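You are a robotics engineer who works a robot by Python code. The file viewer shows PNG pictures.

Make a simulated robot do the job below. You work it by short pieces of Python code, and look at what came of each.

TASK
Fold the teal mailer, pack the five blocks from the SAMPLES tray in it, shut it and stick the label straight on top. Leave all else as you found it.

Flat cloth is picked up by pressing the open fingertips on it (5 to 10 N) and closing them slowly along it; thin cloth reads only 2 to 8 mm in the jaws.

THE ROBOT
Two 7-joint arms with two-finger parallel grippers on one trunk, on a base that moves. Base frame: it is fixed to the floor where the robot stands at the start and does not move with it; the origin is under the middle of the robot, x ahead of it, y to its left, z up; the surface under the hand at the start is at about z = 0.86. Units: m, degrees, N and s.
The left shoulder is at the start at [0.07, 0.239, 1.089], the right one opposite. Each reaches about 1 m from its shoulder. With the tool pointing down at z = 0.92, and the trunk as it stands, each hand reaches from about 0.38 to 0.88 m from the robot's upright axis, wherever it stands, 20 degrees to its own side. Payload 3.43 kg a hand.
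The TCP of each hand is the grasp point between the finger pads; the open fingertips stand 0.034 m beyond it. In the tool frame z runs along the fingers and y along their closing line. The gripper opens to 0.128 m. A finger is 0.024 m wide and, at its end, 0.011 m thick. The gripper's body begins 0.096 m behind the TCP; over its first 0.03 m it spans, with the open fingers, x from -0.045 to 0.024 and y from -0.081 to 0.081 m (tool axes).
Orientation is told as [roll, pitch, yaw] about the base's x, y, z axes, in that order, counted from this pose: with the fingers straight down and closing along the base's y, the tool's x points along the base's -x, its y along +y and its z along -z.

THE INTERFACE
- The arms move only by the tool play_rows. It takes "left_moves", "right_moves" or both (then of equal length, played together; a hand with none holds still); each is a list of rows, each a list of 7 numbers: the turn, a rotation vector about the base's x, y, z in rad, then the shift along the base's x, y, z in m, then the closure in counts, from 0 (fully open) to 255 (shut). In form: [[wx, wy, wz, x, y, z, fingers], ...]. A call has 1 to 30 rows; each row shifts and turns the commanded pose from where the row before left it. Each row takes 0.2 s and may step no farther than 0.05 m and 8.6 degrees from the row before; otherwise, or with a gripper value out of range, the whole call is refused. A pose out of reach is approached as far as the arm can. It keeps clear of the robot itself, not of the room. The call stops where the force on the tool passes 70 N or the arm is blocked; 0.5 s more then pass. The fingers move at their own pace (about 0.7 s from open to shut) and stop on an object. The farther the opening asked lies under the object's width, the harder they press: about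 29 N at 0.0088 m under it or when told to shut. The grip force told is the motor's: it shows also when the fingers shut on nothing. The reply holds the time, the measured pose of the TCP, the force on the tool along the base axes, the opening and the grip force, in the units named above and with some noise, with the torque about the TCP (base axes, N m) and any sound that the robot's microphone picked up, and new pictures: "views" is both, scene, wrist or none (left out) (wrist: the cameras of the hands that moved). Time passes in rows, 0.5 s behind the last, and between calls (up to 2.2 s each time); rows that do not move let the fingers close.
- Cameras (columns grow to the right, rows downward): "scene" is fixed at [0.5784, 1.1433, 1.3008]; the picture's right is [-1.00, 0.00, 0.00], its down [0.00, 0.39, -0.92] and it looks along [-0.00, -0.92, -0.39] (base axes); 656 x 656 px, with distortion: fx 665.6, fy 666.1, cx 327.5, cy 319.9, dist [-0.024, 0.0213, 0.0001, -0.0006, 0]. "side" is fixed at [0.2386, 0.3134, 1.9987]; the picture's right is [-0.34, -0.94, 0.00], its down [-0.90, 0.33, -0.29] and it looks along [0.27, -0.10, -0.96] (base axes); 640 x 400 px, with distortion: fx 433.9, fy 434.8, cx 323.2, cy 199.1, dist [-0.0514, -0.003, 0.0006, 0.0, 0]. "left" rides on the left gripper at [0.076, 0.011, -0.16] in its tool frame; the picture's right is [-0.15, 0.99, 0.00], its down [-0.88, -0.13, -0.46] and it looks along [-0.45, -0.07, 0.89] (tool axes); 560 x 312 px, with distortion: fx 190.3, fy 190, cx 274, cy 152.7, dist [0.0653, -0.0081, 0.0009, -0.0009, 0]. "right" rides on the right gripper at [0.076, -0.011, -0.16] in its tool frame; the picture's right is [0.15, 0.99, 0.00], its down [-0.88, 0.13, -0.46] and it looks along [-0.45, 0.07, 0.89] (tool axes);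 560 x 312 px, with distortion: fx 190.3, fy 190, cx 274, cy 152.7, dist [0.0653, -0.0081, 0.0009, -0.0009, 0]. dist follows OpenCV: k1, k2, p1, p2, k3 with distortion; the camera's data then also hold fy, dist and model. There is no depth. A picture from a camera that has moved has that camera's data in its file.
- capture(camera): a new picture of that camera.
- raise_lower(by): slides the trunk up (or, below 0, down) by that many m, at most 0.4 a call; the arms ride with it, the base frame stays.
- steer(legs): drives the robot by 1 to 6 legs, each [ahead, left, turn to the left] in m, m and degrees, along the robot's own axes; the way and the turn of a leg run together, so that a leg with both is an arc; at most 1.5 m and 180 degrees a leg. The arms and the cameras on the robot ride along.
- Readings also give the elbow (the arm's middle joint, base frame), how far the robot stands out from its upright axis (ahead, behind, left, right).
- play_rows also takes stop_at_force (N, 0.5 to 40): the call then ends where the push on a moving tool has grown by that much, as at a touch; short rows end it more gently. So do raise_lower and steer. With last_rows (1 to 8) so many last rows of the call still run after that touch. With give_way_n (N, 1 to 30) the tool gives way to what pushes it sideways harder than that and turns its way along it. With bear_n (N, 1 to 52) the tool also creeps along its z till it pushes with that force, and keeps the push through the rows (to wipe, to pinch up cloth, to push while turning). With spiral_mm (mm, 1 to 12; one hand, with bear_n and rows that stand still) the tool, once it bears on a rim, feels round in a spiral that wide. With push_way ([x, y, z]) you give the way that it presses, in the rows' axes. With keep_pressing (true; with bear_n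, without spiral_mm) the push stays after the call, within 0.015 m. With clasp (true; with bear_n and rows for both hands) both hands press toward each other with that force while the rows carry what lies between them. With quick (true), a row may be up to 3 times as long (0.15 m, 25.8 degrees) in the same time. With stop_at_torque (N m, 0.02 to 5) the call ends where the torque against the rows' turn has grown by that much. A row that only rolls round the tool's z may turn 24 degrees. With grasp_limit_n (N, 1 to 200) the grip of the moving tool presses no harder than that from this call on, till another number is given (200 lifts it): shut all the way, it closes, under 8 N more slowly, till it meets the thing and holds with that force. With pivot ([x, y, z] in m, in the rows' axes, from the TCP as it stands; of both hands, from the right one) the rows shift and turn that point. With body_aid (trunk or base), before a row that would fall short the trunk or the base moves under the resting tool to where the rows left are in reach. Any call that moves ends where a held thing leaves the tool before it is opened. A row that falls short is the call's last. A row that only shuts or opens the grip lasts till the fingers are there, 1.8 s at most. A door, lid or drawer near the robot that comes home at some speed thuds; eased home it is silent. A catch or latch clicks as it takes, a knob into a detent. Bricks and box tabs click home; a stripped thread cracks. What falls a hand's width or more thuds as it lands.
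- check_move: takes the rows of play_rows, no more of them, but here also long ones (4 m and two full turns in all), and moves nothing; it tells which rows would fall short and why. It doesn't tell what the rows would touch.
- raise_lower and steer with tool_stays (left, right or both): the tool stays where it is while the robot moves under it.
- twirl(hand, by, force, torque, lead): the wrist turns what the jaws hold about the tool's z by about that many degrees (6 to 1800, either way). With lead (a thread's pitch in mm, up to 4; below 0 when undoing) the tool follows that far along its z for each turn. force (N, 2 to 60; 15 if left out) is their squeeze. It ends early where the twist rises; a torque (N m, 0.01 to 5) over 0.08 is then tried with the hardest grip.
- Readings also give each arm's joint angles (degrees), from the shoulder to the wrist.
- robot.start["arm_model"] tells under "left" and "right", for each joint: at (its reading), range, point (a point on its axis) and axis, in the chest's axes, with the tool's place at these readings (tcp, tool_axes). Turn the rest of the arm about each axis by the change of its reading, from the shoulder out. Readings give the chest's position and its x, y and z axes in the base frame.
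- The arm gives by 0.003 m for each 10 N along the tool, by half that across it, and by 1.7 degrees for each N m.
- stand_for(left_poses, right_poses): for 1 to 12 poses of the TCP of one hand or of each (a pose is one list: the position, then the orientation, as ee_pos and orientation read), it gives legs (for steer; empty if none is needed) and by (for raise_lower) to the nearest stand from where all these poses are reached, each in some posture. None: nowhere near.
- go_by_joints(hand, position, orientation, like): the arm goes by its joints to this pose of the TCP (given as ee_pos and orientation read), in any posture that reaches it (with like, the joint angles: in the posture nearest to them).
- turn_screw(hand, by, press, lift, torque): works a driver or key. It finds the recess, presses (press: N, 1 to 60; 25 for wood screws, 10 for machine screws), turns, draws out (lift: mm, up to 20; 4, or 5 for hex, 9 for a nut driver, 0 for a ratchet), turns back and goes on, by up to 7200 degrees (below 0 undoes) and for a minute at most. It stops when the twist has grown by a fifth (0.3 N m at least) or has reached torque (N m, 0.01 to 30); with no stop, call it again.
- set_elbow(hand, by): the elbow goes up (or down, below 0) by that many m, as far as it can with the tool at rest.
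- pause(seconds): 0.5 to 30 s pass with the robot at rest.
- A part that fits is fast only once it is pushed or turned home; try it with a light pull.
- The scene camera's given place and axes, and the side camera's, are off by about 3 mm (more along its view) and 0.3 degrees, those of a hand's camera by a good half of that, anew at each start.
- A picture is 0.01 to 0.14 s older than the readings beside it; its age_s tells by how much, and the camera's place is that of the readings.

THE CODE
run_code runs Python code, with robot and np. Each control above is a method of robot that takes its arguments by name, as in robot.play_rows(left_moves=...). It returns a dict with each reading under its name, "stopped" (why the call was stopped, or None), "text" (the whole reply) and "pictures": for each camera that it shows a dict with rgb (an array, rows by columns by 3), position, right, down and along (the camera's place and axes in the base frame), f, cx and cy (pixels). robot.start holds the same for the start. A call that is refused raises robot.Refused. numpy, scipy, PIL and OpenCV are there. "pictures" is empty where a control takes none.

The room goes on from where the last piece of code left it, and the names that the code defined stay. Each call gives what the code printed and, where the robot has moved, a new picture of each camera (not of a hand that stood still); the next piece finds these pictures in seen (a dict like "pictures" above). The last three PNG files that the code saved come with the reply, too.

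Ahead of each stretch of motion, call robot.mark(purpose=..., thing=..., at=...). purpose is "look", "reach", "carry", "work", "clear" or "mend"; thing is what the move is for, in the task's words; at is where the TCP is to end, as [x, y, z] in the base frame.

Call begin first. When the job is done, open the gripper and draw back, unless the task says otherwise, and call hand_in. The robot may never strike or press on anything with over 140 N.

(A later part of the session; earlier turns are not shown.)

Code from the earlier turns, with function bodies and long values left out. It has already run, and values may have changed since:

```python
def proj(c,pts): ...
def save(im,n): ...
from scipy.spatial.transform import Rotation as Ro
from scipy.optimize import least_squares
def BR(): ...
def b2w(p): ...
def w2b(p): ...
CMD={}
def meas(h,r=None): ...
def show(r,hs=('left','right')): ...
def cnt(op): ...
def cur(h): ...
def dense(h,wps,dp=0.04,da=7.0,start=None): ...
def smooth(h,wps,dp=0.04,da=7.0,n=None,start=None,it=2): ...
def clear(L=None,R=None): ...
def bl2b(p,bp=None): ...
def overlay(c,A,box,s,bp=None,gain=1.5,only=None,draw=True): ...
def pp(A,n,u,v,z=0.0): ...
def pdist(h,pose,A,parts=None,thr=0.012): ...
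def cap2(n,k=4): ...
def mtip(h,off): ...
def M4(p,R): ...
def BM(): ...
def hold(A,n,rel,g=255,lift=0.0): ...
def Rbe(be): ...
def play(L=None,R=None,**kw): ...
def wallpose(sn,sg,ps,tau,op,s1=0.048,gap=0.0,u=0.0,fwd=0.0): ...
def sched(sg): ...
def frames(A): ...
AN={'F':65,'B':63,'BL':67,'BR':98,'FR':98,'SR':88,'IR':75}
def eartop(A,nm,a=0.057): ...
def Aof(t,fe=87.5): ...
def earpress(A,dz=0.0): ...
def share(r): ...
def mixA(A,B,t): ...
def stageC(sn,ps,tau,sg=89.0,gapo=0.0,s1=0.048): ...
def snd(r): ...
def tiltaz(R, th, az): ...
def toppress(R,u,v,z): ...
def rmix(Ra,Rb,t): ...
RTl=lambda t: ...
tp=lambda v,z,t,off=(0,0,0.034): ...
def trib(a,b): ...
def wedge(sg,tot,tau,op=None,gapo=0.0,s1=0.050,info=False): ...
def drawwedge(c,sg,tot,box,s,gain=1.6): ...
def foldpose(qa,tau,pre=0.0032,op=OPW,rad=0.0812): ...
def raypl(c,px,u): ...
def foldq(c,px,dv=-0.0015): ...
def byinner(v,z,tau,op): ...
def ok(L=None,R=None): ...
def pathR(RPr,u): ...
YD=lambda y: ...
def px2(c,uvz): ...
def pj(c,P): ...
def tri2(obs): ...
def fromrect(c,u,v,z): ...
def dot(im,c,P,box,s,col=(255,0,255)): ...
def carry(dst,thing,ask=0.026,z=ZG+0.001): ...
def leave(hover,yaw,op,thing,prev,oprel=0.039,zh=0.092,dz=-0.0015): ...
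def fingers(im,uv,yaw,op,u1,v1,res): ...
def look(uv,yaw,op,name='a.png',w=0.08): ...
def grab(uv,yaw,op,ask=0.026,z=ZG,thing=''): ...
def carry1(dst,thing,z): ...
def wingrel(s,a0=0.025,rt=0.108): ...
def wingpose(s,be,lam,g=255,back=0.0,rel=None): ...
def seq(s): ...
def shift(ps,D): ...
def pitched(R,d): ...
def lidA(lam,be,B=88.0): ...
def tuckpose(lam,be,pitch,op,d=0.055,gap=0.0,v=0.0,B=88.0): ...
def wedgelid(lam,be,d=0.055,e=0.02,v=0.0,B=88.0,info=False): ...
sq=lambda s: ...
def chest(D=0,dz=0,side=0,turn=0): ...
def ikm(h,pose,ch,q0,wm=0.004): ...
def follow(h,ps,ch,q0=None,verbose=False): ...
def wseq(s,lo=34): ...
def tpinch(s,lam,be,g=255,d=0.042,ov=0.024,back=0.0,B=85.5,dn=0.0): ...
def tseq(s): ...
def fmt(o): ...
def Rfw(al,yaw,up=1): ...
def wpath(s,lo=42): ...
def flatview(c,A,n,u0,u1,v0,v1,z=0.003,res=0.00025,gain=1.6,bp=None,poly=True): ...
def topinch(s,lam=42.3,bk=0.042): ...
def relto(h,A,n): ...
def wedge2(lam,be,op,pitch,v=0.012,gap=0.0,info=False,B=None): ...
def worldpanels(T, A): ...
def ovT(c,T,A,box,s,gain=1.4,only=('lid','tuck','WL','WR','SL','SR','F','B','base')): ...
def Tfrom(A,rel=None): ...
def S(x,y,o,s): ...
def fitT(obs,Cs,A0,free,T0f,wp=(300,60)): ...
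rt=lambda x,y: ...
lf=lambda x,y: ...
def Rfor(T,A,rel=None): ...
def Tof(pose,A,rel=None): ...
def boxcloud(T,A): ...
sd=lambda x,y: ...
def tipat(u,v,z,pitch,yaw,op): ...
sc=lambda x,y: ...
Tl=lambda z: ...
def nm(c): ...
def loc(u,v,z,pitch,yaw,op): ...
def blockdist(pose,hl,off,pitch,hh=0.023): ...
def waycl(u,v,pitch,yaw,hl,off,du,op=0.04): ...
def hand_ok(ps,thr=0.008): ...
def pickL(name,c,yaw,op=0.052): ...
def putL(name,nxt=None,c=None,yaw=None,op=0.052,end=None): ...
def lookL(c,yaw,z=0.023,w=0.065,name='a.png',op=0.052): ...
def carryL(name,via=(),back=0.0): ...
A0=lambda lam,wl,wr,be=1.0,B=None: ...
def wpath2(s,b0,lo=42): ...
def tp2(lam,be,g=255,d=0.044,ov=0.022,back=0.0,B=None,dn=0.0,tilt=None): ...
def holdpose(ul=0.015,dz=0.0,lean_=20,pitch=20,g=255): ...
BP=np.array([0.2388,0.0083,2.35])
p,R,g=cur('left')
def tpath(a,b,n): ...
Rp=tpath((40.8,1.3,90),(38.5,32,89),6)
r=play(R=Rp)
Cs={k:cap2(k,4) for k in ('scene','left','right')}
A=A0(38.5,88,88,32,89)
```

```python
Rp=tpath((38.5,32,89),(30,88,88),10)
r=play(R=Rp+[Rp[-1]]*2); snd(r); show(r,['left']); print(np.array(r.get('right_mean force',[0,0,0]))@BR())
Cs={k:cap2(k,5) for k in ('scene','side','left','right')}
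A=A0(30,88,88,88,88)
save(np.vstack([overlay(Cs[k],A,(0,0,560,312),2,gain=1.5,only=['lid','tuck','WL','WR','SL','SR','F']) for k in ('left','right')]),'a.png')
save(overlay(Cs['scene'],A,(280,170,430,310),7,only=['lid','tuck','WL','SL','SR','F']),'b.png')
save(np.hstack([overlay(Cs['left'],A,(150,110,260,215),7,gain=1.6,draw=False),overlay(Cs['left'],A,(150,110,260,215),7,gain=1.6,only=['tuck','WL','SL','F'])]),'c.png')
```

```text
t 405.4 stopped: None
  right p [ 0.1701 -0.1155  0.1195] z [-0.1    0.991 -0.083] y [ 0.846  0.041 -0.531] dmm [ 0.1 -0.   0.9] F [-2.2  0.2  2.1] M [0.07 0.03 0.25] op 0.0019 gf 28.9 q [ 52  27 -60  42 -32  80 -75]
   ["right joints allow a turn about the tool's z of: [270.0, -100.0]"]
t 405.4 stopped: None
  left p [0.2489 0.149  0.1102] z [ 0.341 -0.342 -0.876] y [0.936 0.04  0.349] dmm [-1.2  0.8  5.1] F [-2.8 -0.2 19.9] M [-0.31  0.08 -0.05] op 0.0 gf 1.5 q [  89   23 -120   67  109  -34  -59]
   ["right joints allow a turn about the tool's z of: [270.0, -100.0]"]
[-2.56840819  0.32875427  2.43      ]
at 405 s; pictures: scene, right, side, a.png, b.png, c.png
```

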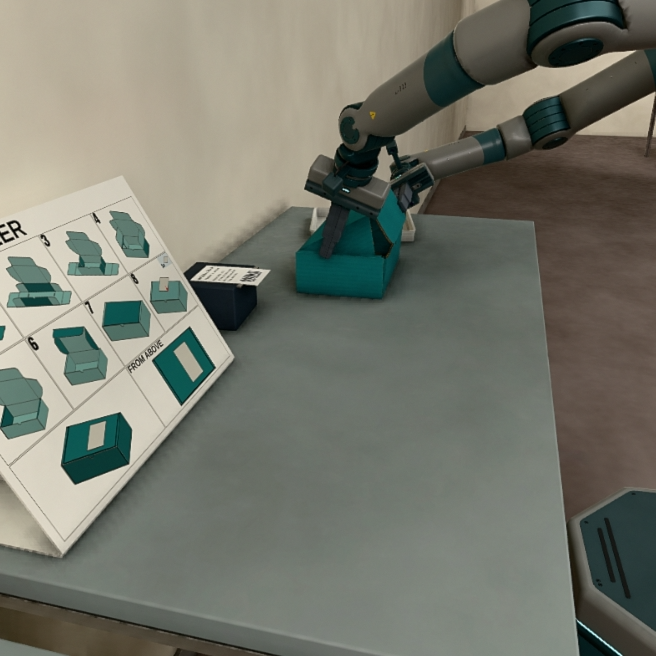

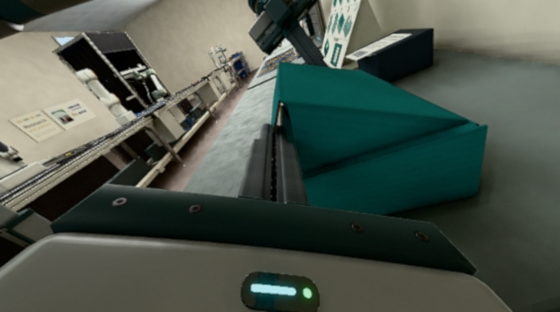

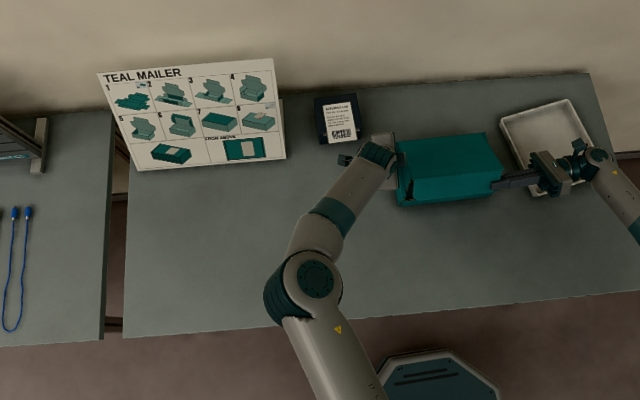

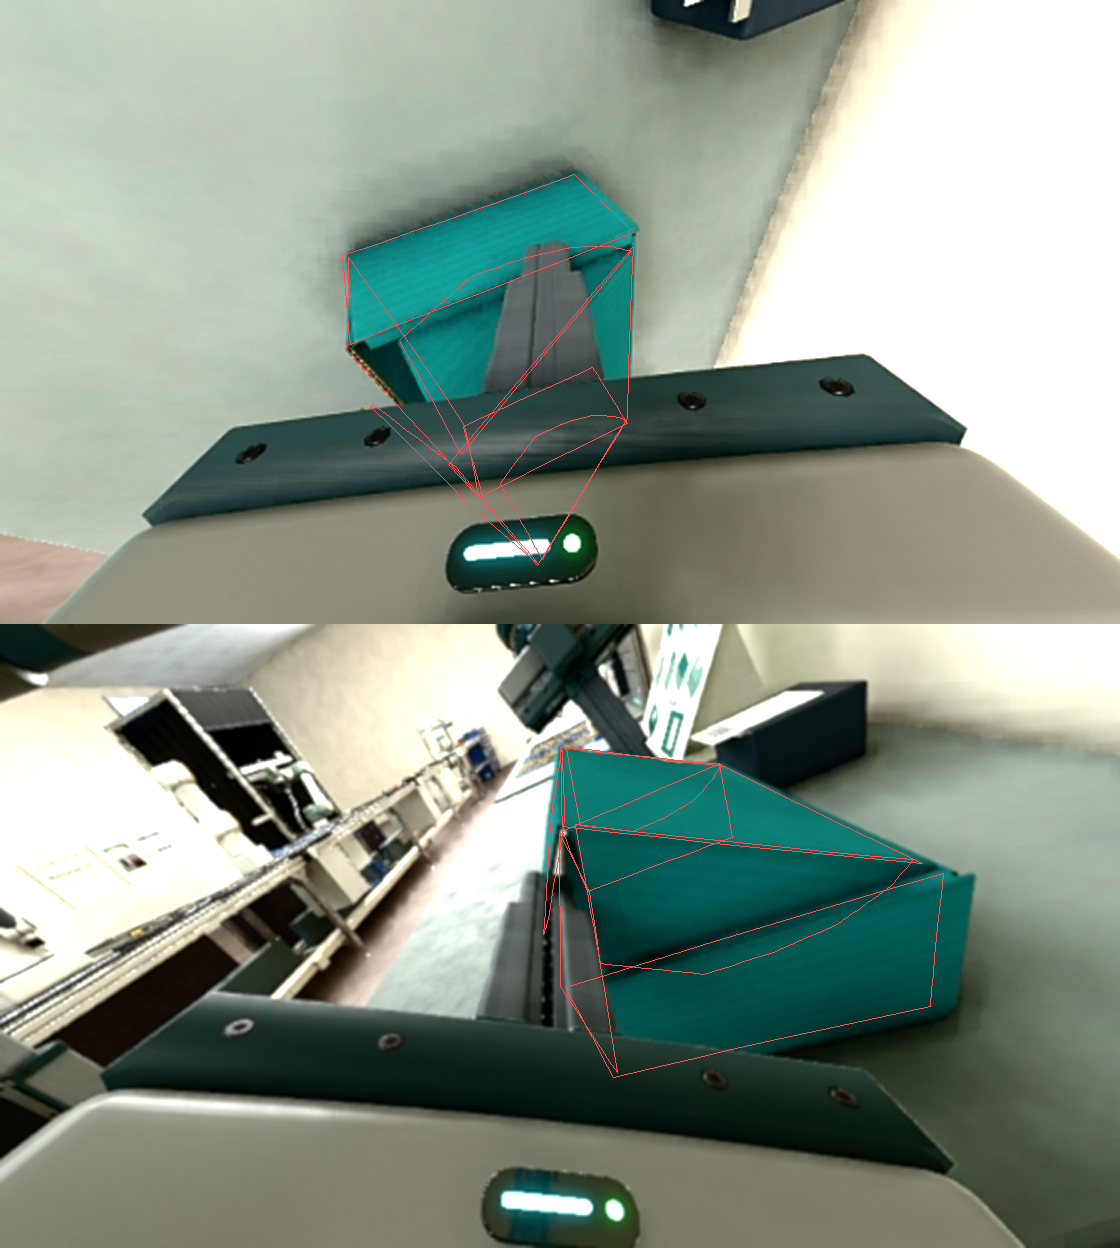

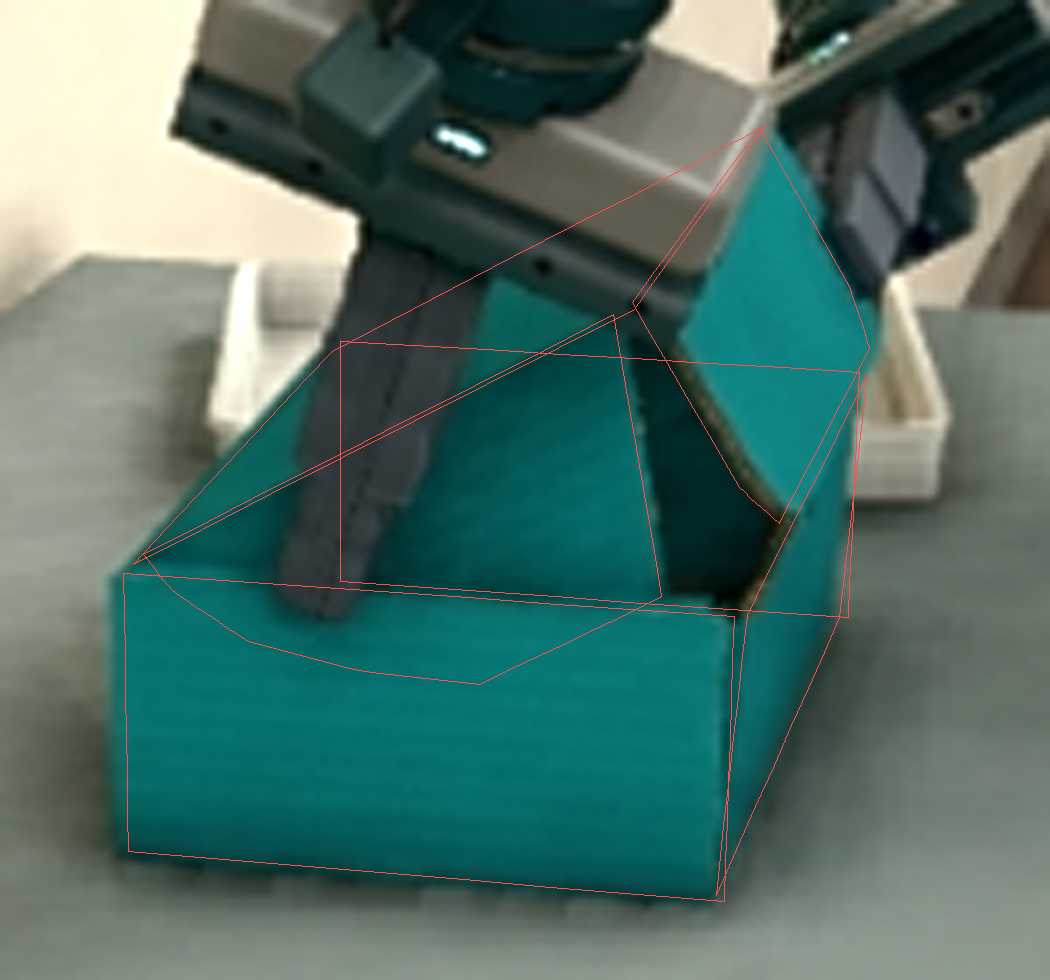

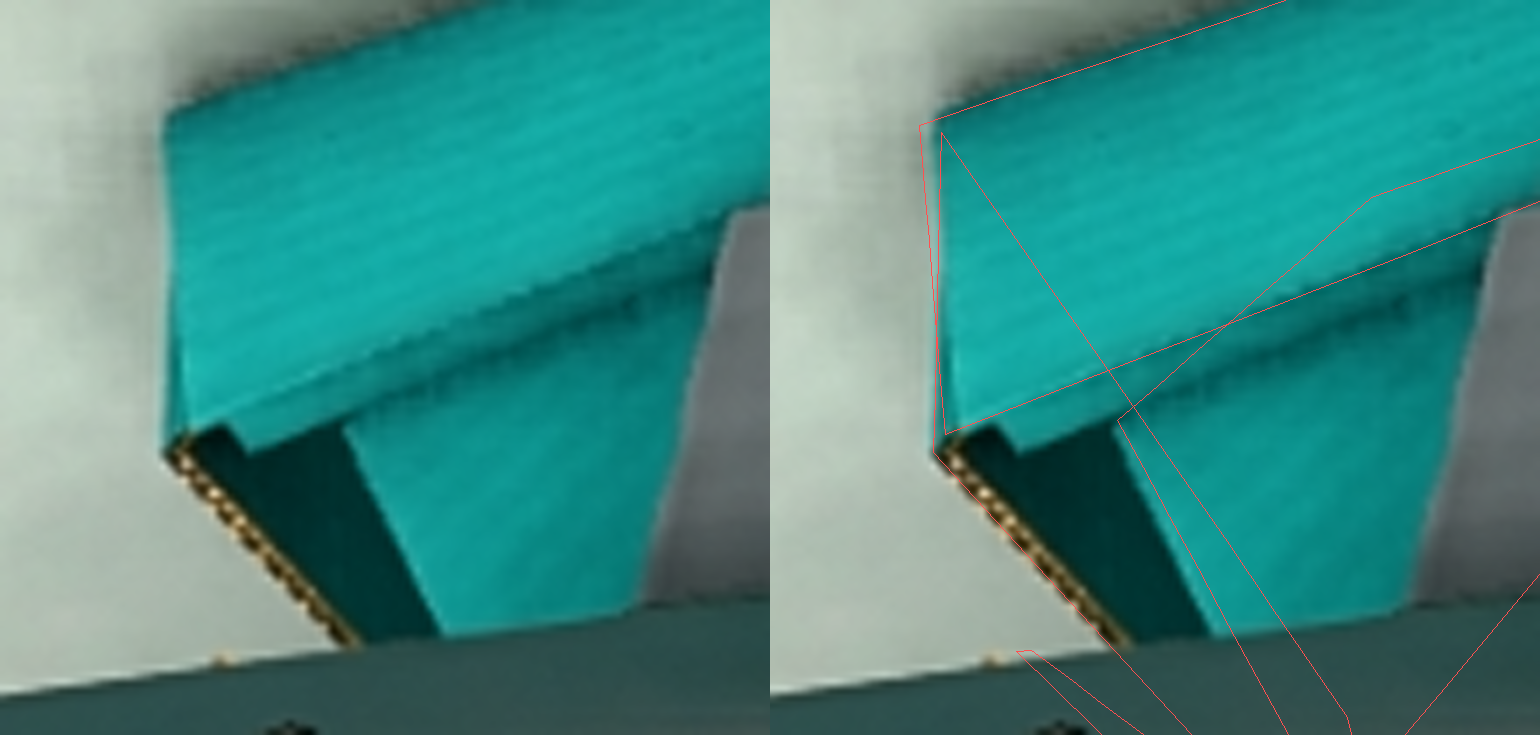

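```python
CsF=Cs
save(overlay(Cs['right'],A,(250,40,510,220),5,gain=2.2,draw=False),'a.png')
save(overlay(Cs['side'],A,(385,120,525,220),9,gain=2.0,draw=False),'b.png')
save(overlay(Cs['left'],A,(160,70,340,215),7,gain=1.6,draw=False),'c.png')
```

```text
at 405 s; pictures: a.png, b.png, c.png
```

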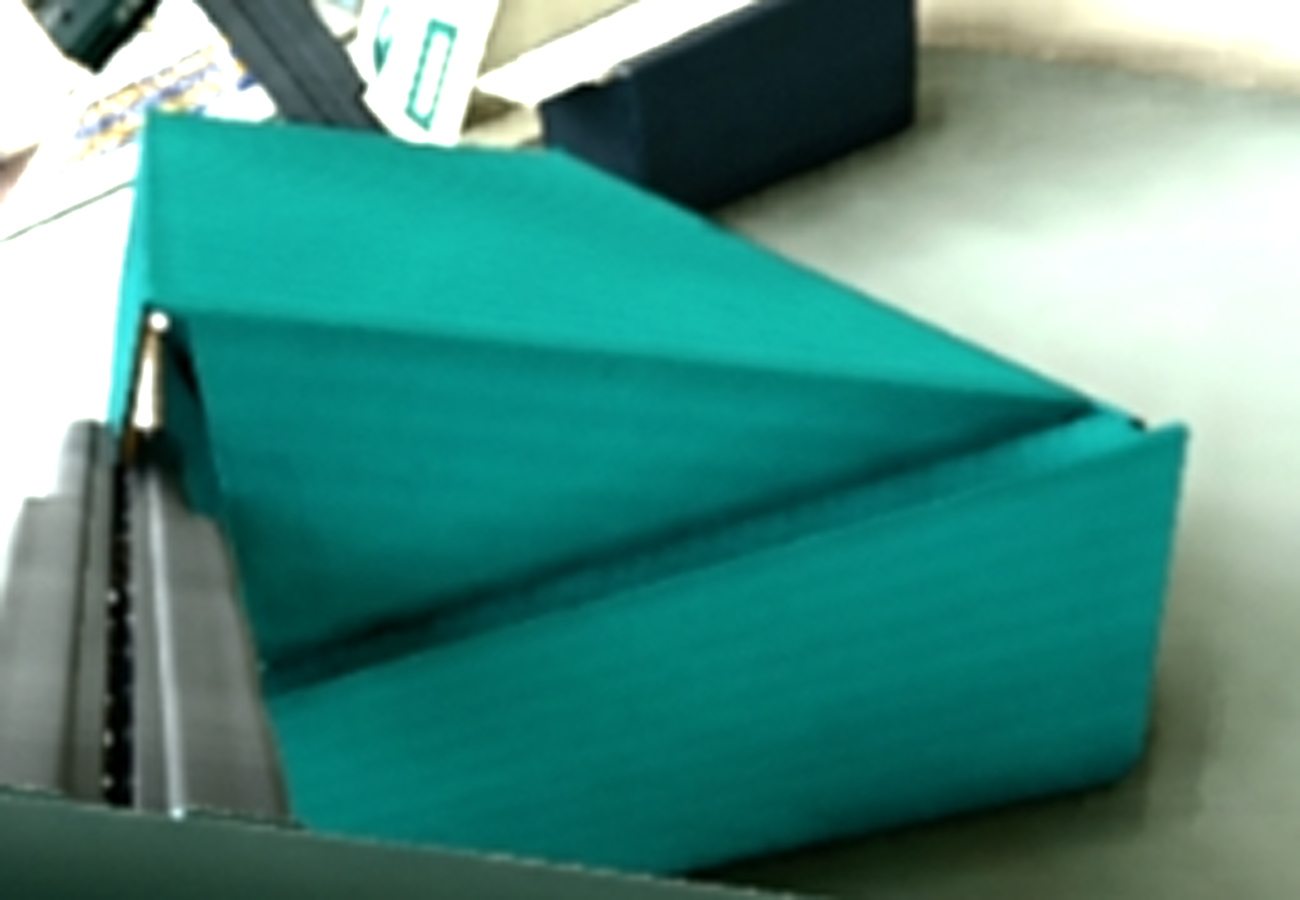

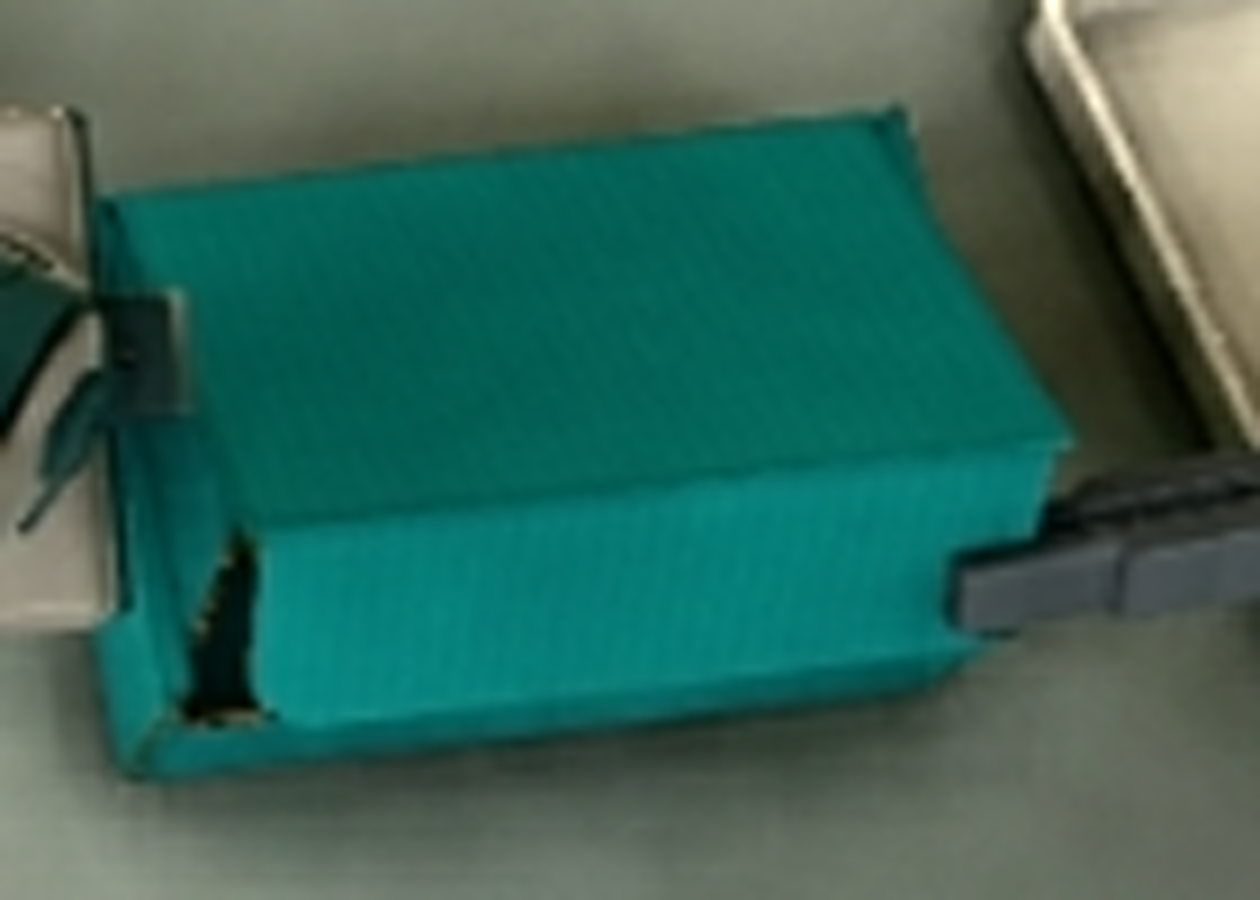

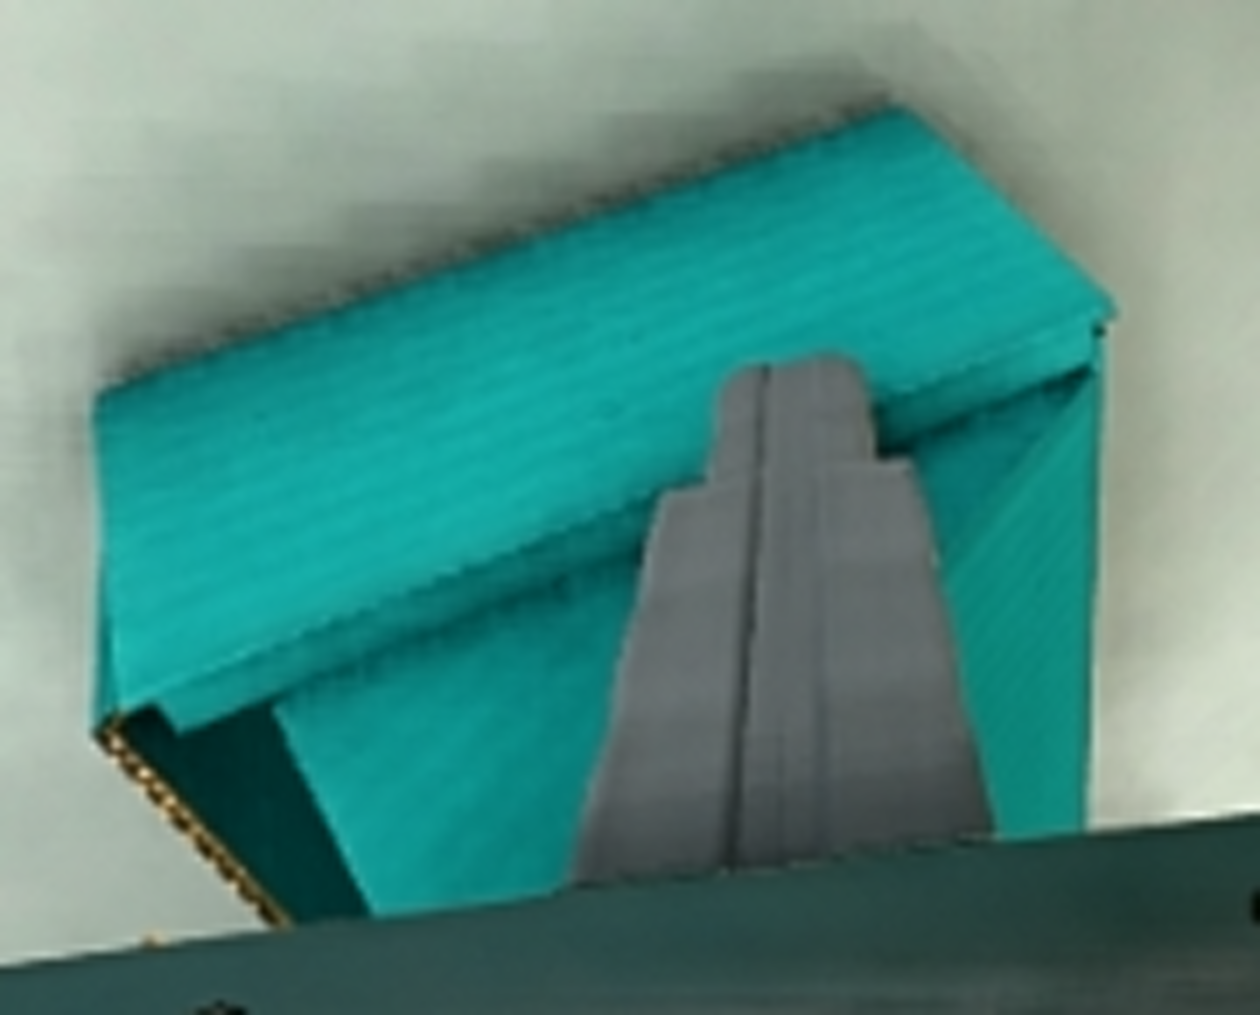

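```python
def fitflat(obs,Cs,A0_,free,bp0,w=None):
    def un(x):
        A=dict(A0_); A.update({k:x[3+i] for i,k in enumerate(free)}); return A,np.array([x[0]/1000,x[1]/1000,x[2]])
    def f(x):
        A,bp=un(x); F=frames(A); o=[]
        for cam,uv,n,q in obs:
            o+=list((proj(Cs[cam],b2w(bl2b((F[n]@np.r_[q,1])[:3],bp)[None]))[0]-uv)*(w or {}).get(cam,1))
        return np.r_[o,[(x[3+i]-A0_[k])*0.05 for i,k in enumerate(free)]]
    s=least_squares(f,np.r_[bp0[0]*1000,bp0[1]*1000,bp0[2],[A0_[k] for k in free]],loss='soft_l1'); A,bp=un(s.x)
    print('bp',bp.round(4),{k:round(float(A[k]),1) for k in free},'lam',round(180-A['B']-A['lid'],1)); print(s.fun[:2*len(obs)].round(1).reshape(-1,2).tolist()); return A,bp
l7=lambda x,y:S(x,y,(160,70),7); r5=lambda x,y:S(x,y,(250,40),5); s9=lambda x,y:S(x,y,(385,120),9); c7=lambda x,y:S(x,y,(280,170),7)
obs=[('left',l7(95,400),'base',(-0.0805,0.1275,0.001)),('left',l7(897,103),'base',(0.0805,0.1275,0.001)),('left',l7(1115,310),'SL',(0.0805,0.2025,0)),('left',l7(120,708),'SL',(-0.0805,0.2025,0)),('left',l7(95,735),'F',(-0.156,0.1235,0)),('left',l7(1105,335),'B',(0.157,0.1235,0)),
('left',l7(275,712),'WL',(0.2795,0.183,0)),('left',l7(153,940),'tuck',(0.376,0.103,0.0015)),
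('right',r5(1187,425),'SR',(0.0805,-0.2025,0)),('right',r5(1143,423),'B',(0.157,-0.1235,0)),('right',r5(1140,768),'base',(0.0805,-0.1275,0.001)),('right',r5(143,303),'lid',(0.3095,-0.1155,0)),('right',r5(150,110),'lid',(0.3095,0.1155,0)),('right',r5(560,152),'lid',(0.157,0.1155,0)),
('side',s9(1075,442),'lid',(0.3095,-0.1155,0)),('side',s9(245,528),'lid',(0.3095,0.1155,0)),('side',s9(903,104),'SR',(0.0805,-0.2025,0)),('side',s9(97,200),'SL',(0.0805,0.2025,0)),('side',s9(128,775),'base',(-0.0805,0.1275,0.001)),
('scene',c7(110,578),'SL',(0.0805,0.2025,0)),('scene',c7(115,858),'base',(0.0805,0.1275,0.001)),('scene',c7(718,905),'base',(-0.0805,0.1275,0.001)),('scene',c7(790,515),'tuck',(0.378,0.098,0.0015))]
Af,bpf=fitflat(obs,CsF,A0(30,88,88,88,89),['B','lid','tuck','F'],BP,w={'side':0.7,'scene':0.7})
BP=bpf.copy()
print('tip - wall',(pp(Af,'tuck',0.379,0)[0]-pp(Af,'F',-0.156,0,0.003)[0]).round(4)); print(np.linalg.inv(BM()@frames(Af)['tuck'])@M4(w2b(meas('right')[0]),BR().T@meas('right')[1]))
```

```text
bp [0.2432 0.0054 2.8652] {'B': 92.0, 'lid': 58.2, 'tuck': 87.8, 'F': 85.3} lam 29.7
[[0.6, 0.1], [1.0, 1.4], [0.0, 0.6], [1.5, 0.1], [0.2, 1.0], [0.1, 0.9], [-0.9, -0.4], [-1.4, -1.0], [-0.5, -0.3], [-0.1, -2.0], [-1.1, 0.5], [1.6, -0.5], [-1.3, -1.2], [-0.8, -0.5], [1.1, -0.9], [0.9, -0.1], [0.9, -0.7], [-1.2, -1.0], [0.2, 0.3], [0.1, -0.5], [0.1, -0.6], [-0.6, -0.4], [0.0, 0.6]]
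tip - wall [-0.0109 -0.0005  0.017 ]
[[-9.95247620e-01  1.96270027e-03  9.73566757e-02  3.50411200e-01]
 [ 9.73545038e-02 -1.17353809e-03  9.95249076e-01 -1.17028522e-01]
 [ 2.06762739e-03  9.99997385e-01  9.76883276e-04  1.09233725e-03]
 [ 0.00000000e+00  0.00000000e+00  0.00000000e+00  1.00000000e+00]]
at 405 s; pictures: none, as the robot has not moved
```

```python
AN['F']=86.0; BB=91.5
RELF=np.linalg.inv(BM()@frames(Af)['tuck'])@M4(*cur('right')[:2])
def tp3(lam,be,B,g=255,back=0.0):
    p,R,_=hold(A0(lam,88,88,be,B),'tuck',RELF,g); return (p-R[:,2]*back,R,g)
LEAN=40; VW=0.03
def Rw(pitch,lean_=None): return pitched(Ro.from_euler('x',LEAN if lean_ is None else lean_,degrees=True).as_matrix()@YD(90),pitch)
def front3(lam,be,d,op=0.06,pitch=26,gap=0.0,v=None,B=None,info=False):
    A=A0(lam,88,88,be,B); R=Rw(pitch); c=-R[:,1]; v=VW if v is None else v
    f,n=pp(A,'tuck',0.3085+d,v); f=f-n*(gap+0.011*max(0,np.sin(np.radians(pitch-(be-lam)))))
    b=f+c*op; p2,n2=pp(A,'lid',0.3085,v)
    if info: print((lam,be),'rear finger over lid',round(-(b-p2)@n2,4),'e',round(np.linalg.norm(b-p2),3),'front z',f[2].round(4),'tip-wall',(pp(A,'tuck',0.379,v)[0]-pp(A,'F',-0.156,v,0.003)[0])[[0,2]].round(4))
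    return (f+c*op/2-R@np.array([0.012,0,0.034]),R,cnt(op))
print(Rw(26).round(2))
WP=[(48,43,0.046),(43,52,0.046),(38,65,0.046),(34,79,0.046),(31.5,90,0.046),(30,99,0.046),(28.5,105,0.046),(25,105.5,0.0445),(21,105,0.042)]
for w in WP: front3(*w,info=True)
back=[tp3(l,b,Bq) for l,b,Bq in np.linspace((29.7,87.8,92),(45,46,91),9)[1:]]
g2=cnt(0.022); o0=tp3(45,46,91,g2); o1=tp3(45,46,91,g2,back=0.042)
W0=front3(48,43,0.046,gap=0.022)
mid=(np.array([W0[0][0]+0.0,o1[0][1]-0.005,W0[0][2]+0.035]),rmix(o1[1],W0[1],0.55),cnt(0.05))
top=(W0[0]+[0,-0.04,0.025],rmix(o1[1],W0[1],0.95),W0[2])
tr=[o0]+smooth('right',[o1,mid,top,W0],dp=0.03,da=8,it=1,start=o0)
for lb in ((45,45),(50,42),(55,40)): print(lb,[{k:v[0] for k,v in pdist('right',x,A0(lb[0],88,88,lb[1]),thr=0.012).items()} for x in tr[2:]])
full=back+tr+[front3(*w) for w in WP]; print(len(tr),ok(R=full)); clear(None,full)
o=follow('right',full,chest()); print(fmt(o),o[-1][0].round(0))
```

```text
[[ 0.32 -0.9   0.3 ]
 [-0.75 -0.04  0.66]
 [-0.58 -0.44 -0.69]]
(48, 43) rear finger over lid 0.0299 e 0.037 front z 0.2039 tip-wall [-0.0117  0.1216]
(43, 52) rear finger over lid 0.021 e 0.024 front z 0.1809 tip-wall [-0.0211  0.095 ]
(38, 65) rear finger over lid 0.0111 e 0.012 front z 0.1538 tip-wall [-0.0235  0.0638]
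(34, 79) rear finger over lid 0.0052 e 0.02 front z 0.1331 tip-wall [-0.0173  0.0369]
(31.5, 90) rear finger over lid 0.0026 e 0.03 front z 0.1205 tip-wall [-0.0082  0.0207]
(30, 99) rear finger over lid 0.002 e 0.039 front z 0.113 tip-wall [0.0012 0.0112]
(28.5, 105) rear finger over lid 0.0019 e 0.045 front z 0.1075 tip-wall [0.0079 0.0048]
(25, 105.5) rear finger over lid 0.0012 e 0.048 front z 0.0999 tip-wall [ 0.0085 -0.0047]
(21, 105) rear finger over lid 0.0008 e 0.05 front z 0.0921 tip-wall [ 0.0086 -0.0152]
(45, 45) [{}, {}, {}, {}, {}, {}, {}, {}, {}, {}, {}, {}, {}]
(50, 42) [{}, {}, {}, {}, {}, {}, {}, {}, {}, {}, {}, {}, {}]
(55, 40) [{}, {}, {}, {}, {}, {}, {}, {}, {}, {}, {}, {'tuck': 0.0114}, {'tuck': -0.002}]
15 (True, 'every row is in reach')
hand-hand (0.0853, 'body') row 25 lowest body {'left': np.float64(0.153), 'right': np.float64(0.048)}
[(34, 6), (34, 6), (34, 6), (34, 6), (33, 6), (33, 6), (33, 6), (32, 6), (32, 6), (28, 6), (34, 6), (45, 6), (54, 6), (62, 6), (64, 4), (59, 4), (53, 3), (44, 3), (34, 3), (24, 3), (16, 3), (14, 3), (13, 3), (13, 3), (12, 3), (12, 3), (13, 3), (16, 3), (18, 3), (20, 3), (20, 3), (19, 3)] [  93.   22. -127.   85.  -74.    8.  133.]
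at 405 s; pictures: scene, side
```

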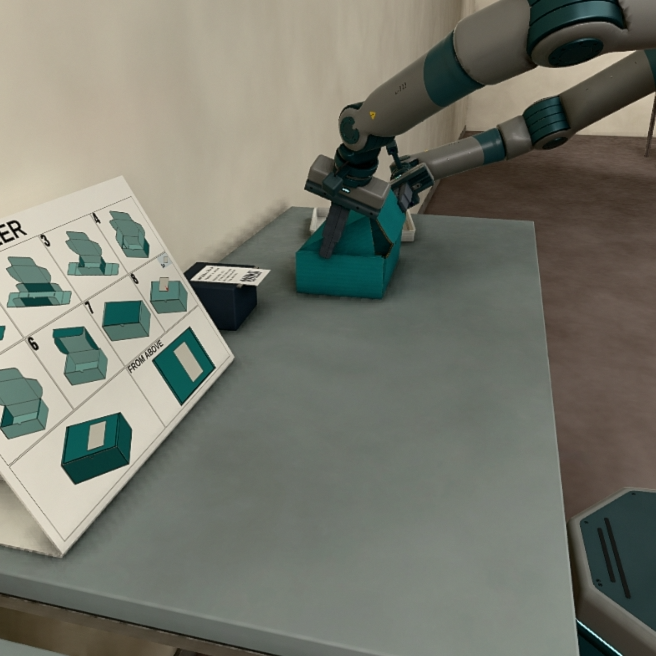

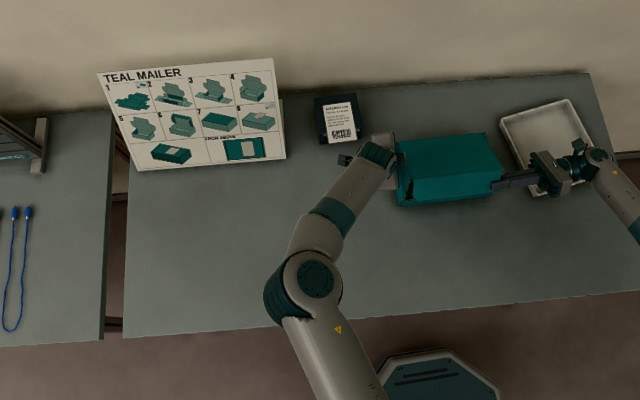

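```python
LEAN=20
W0=front3(48,43,0.046,gap=0.022)
mid=(np.array([W0[0][0]+0.0,o1[0][1]-0.005,W0[0][2]+0.035]),rmix(o1[1],W0[1],0.55),cnt(0.05))
top=(W0[0]+[0,-0.04,0.025],rmix(o1[1],W0[1],0.95),W0[2])
tr=[o0]+smooth('right',[o1,mid,top,W0],dp=0.03,da=8,it=1,start=o0)
full=back+tr+[front3(*w) for w in WP]; o=ok(R=full); print(len(tr),o); clear(None,full)
f=follow('right',full,chest()); print(fmt(f),[int(x[0][5]) for x in f[-12:]],f[-1][0].round(0))
assert o[0]
robot.mark(purpose='clear',thing="the lid's tuck flap (ease it back and let go)",at=[float(x) for x in b2w(o1[0])])
r=play(R=back+[o0,o0]); snd(r); show(r,['left'])
Cs={k:cap2(k,4) for k in ('scene','left','right')}
A=A0(45,88,88,46,91)
save(np.vstack([overlay(Cs[k],A,(0,0,560,312),2,gain=1.5,only=['lid','tuck','WL','WR','SL','SR','F']) for k in ('left','right')]),'a.png')
save(overlay(Cs['right'],A,(220,60,340,200),7,gain=2.5,only=['tuck']),'b.png')
```

```text
16 (True, 'every row is in reach')
hand-hand (0.0818, 'body') row 26 lowest body {'left': np.float64(0.153), 'right': np.float64(0.048)}
[(34, 6), (34, 6), (34, 6), (34, 6), (33, 6), (33, 6), (33, 6), (32, 6), (32, 6), (28, 6), (36, 6), (48, 6), (59, 6), (66, 4), (59, 4), (53, 4), (43, 3), (27, 3), (13, 3), (12, 3), (16, 3), (12, 7), (9, 7), (9, 7), (12, 7), (13, 7), (14, 7), (16, 7), (17, 7), (18, 7), (19, 7), (19, 7), (19, 7)] [26, 39, 55, 62, 66, 68, 67, 66, 65, 65, 64, 64] [  66.   21.  -76.   87. -127.   64.  153.]
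t 408.5 stopped: None
  right p [ 0.1772 -0.1143  0.186 ] z [-0.143  0.99  -0.01 ] y [ 0.014 -0.009 -1.   ] dmm [ 1.   0.9 -0.6] F [-0.5 -0.3  0.4] M [ 0.02  0.04 -0.03] op 0.0218 gf 0.2 q [ 58  29 -67  45 -22  80 -16]
   ["right joints allow a turn about the tool's z of: [210.0, -160.0]"]
t 408.5 stopped: None
  left p [0.2481 0.1498 0.1099] z [ 0.341 -0.342 -0.876] y [0.936 0.04  0.349] dmm [-2.   1.6  4.8] F [-3.6  0.7 20.5] M [-0.3   0.09 -0.04] op 0.0 gf 1.3 q [  89   23 -120   67  109  -34  -59]
   ["right joints allow a turn about the tool's z of: [210.0, -160.0]"]
at 409 s; pictures: scene, right, side, a.png, b.png
```

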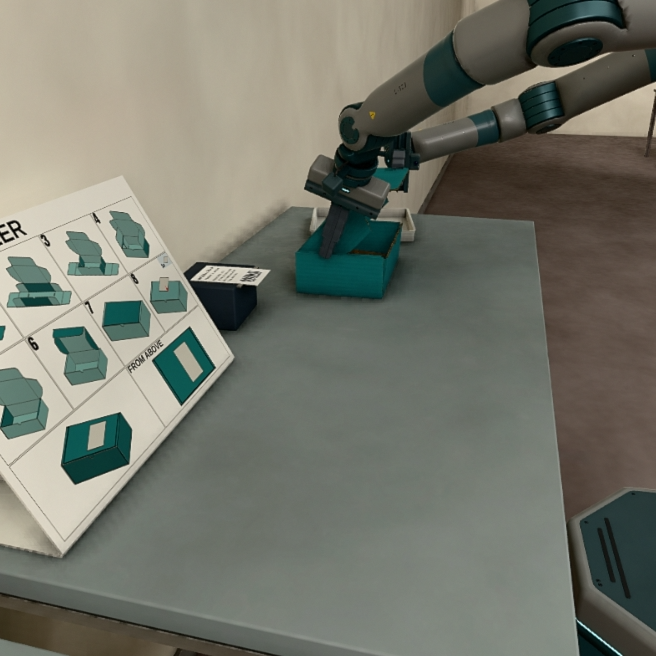

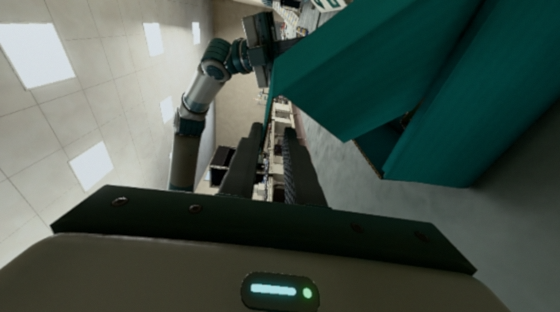

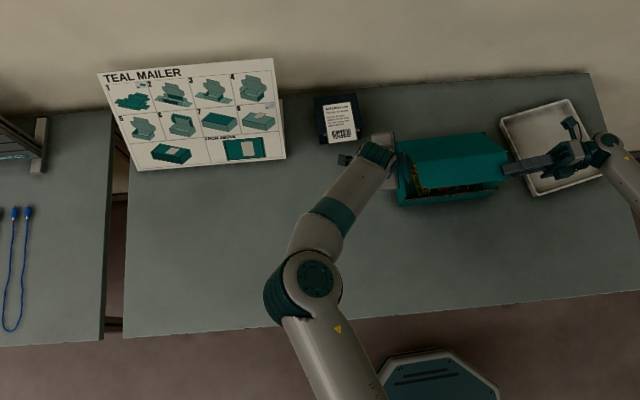

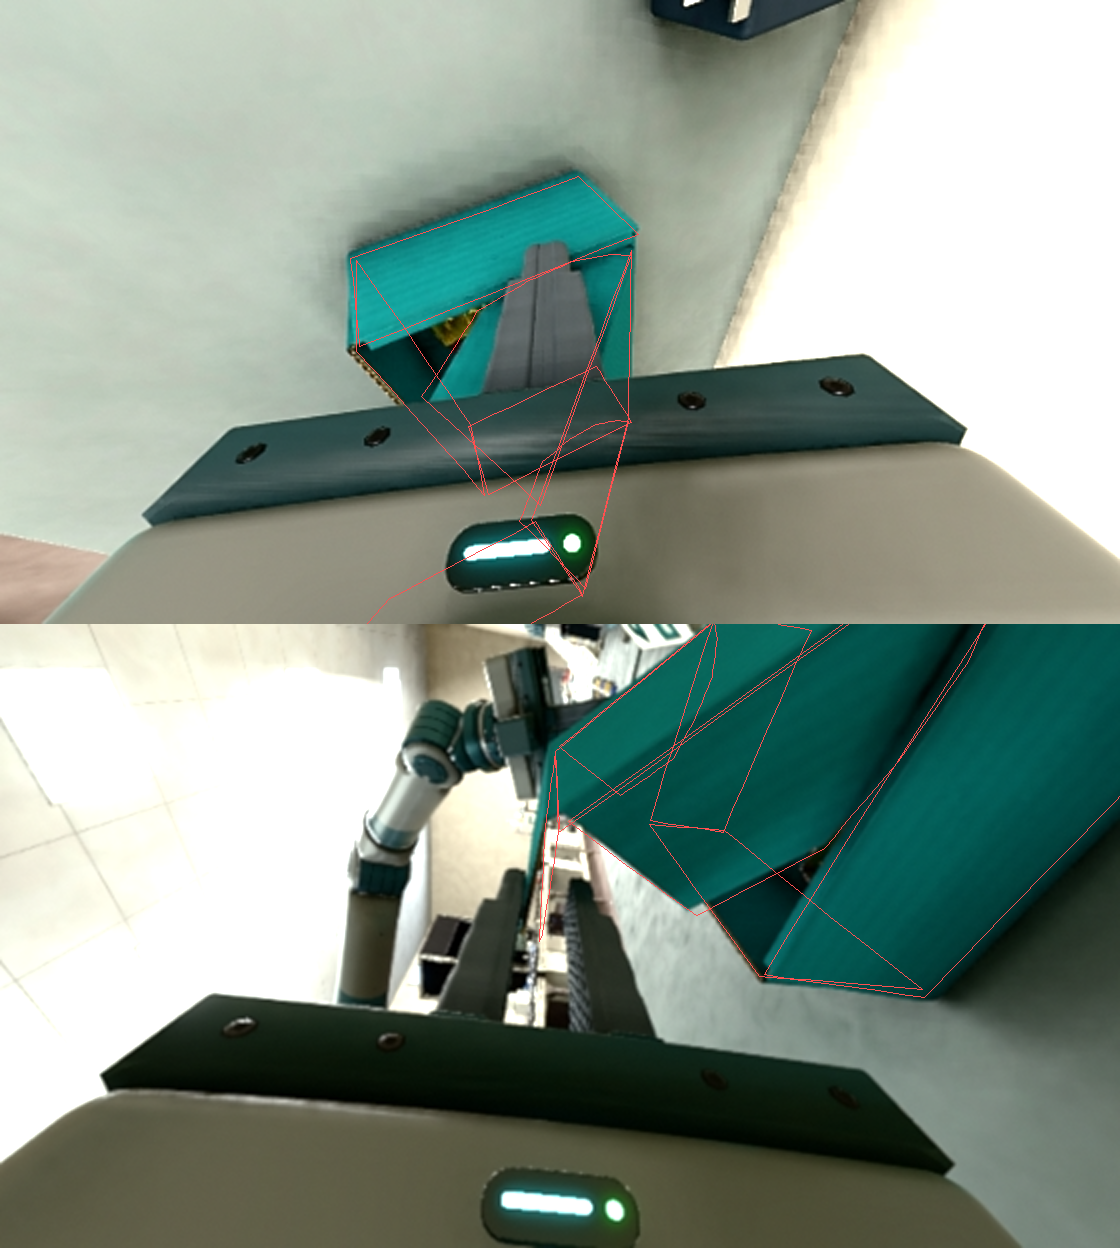

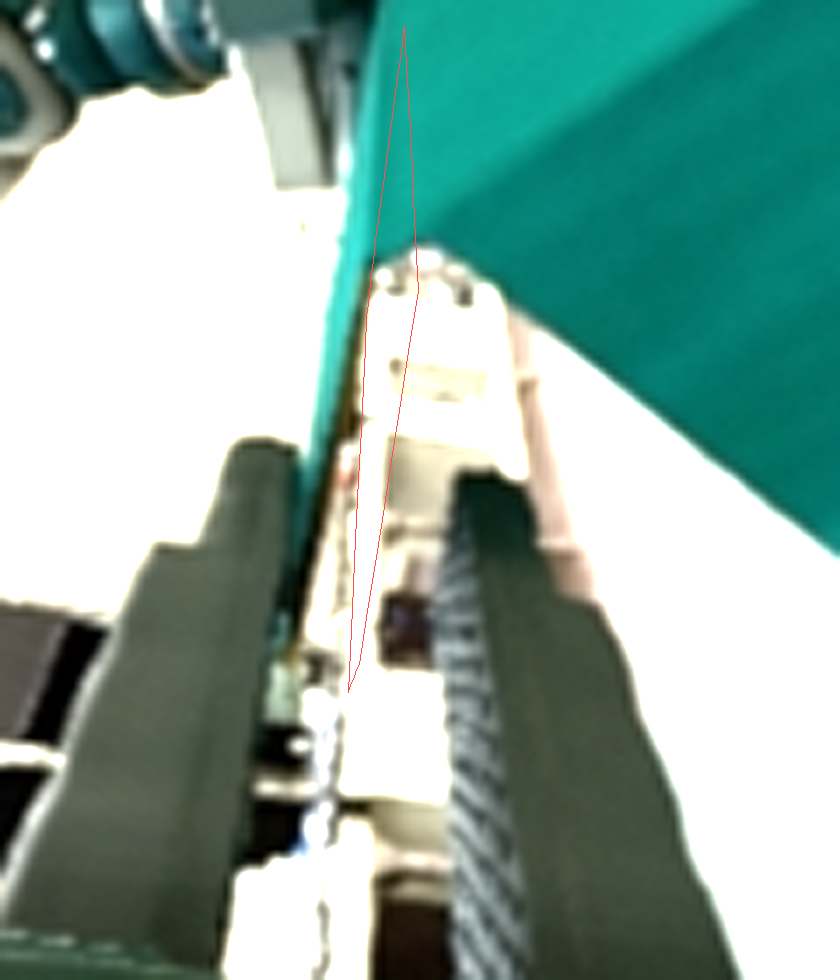

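```python
robot.mark(purpose='work',thing="hold the mailer down by its side wall",at=[float(x) for x in meas('left')[0]])
r=play(L=[cur('left')]*3,bear_n=32,push_way=[0,0,-1],keep_pressing=True)
CMD['right']=meas('right'); o0=cur('right'); o1=(o0[0]-o0[1][:,2]*0.042+[0,0,0.004],o0[1],o0[2])
W0=front3(50,42,0.046,gap=0.022)
mid=(np.array([W0[0][0]+0.0,o1[0][1]-0.005,W0[0][2]+0.03]),rmix(o1[1],W0[1],0.55),cnt(0.05))
top=(W0[0]+[0,-0.04,0.022],rmix(o1[1],W0[1],0.95),W0[2])
tr=smooth('right',[o1,mid,top,W0],dp=0.03,da=8,it=1)
for lb in ((48,43),(53,41)): print(lb,[{k:v[0] for k,v in pdist('right',x,A0(lb[0],88,88,lb[1]),thr=0.012).items()} for x in tr[1:]])
o=ok(R=tr+[front3(*w) for w in WP]); print(o); assert o[0]
robot.mark(purpose='reach',thing="the tuck flap's outer face",at=[float(x) for x in b2w(W0[0])])
r=play(R=tr+[tr[-1]]); snd(r); show(r,['left'])
Cs={k:cap2(k,4) for k in ('scene','side','left','right')}
A=A0(49,88,88,42,91)
save(np.vstack([overlay(Cs[k],A,(0,0,560,312),2,gain=1.5,only=['lid','tuck','WL','WR','SL','SR','F']) for k in ('left','right')]),'a.png')
save(overlay(Cs['scene'],A,(280,130,440,310),6,only=['lid','tuck','WL','SL','SR','F']),'b.png')
```

```text
t 409.3 stopped: None
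  left p [0.2478 0.1498 0.1095] z [ 0.345 -0.345 -0.873] y [0.935 0.042 0.353] dmm [-2.3  1.7  4.4] F [-4.3  1.2 29.4] M [-0.44  0.09 -0.01] op 0.0 gf 0.8 q [  89   23 -120   67  109  -34  -59]
   ["left joints allow a turn about the tool's z of: [110.0, -250.0]"]
(48, 43) [{}, {}, {}, {}, {}, {}, {}, {}, {}, {}, {}, {}, {}, {}]
(53, 41) [{'tuck': 0.0117}, {}, {}, {}, {}, {}, {}, {}, {}, {}, {}, {}, {}, {}]
(True, 'every row is in reach')
t 413.6 stopped: None
  right p [0.194  0.0308 0.2803] z [ 0.396  0.36  -0.845] y [-0.896 -0.05  -0.442] dmm [ 3.4 -1.6  2.7] F [-0.6  0.2  0. ] M [-0.09 -0.06  0.  ] op 0.0598 gf 0.2 q [ 122    6 -145   90  -69   17  157]
   ["right joints allow a turn about the tool's z of: [20.0, -330.0]"]
t 413.6 stopped: None
  left p [0.2491 0.1504 0.1093] z [ 0.345 -0.35  -0.871] y [0.934 0.043 0.354] dmm [-0.8  2.2  7.8] F [-4.6 -0.3 31.6] M [-0.47  0.07 -0.03] op 0.0 gf 0.9 q [  89   23 -119   67  109  -34  -60]
   ["right joints allow a turn about the tool's z of: [20.0, -330.0]"]
at 414 s; pictures: scene, right, side, a.png, b.png
```

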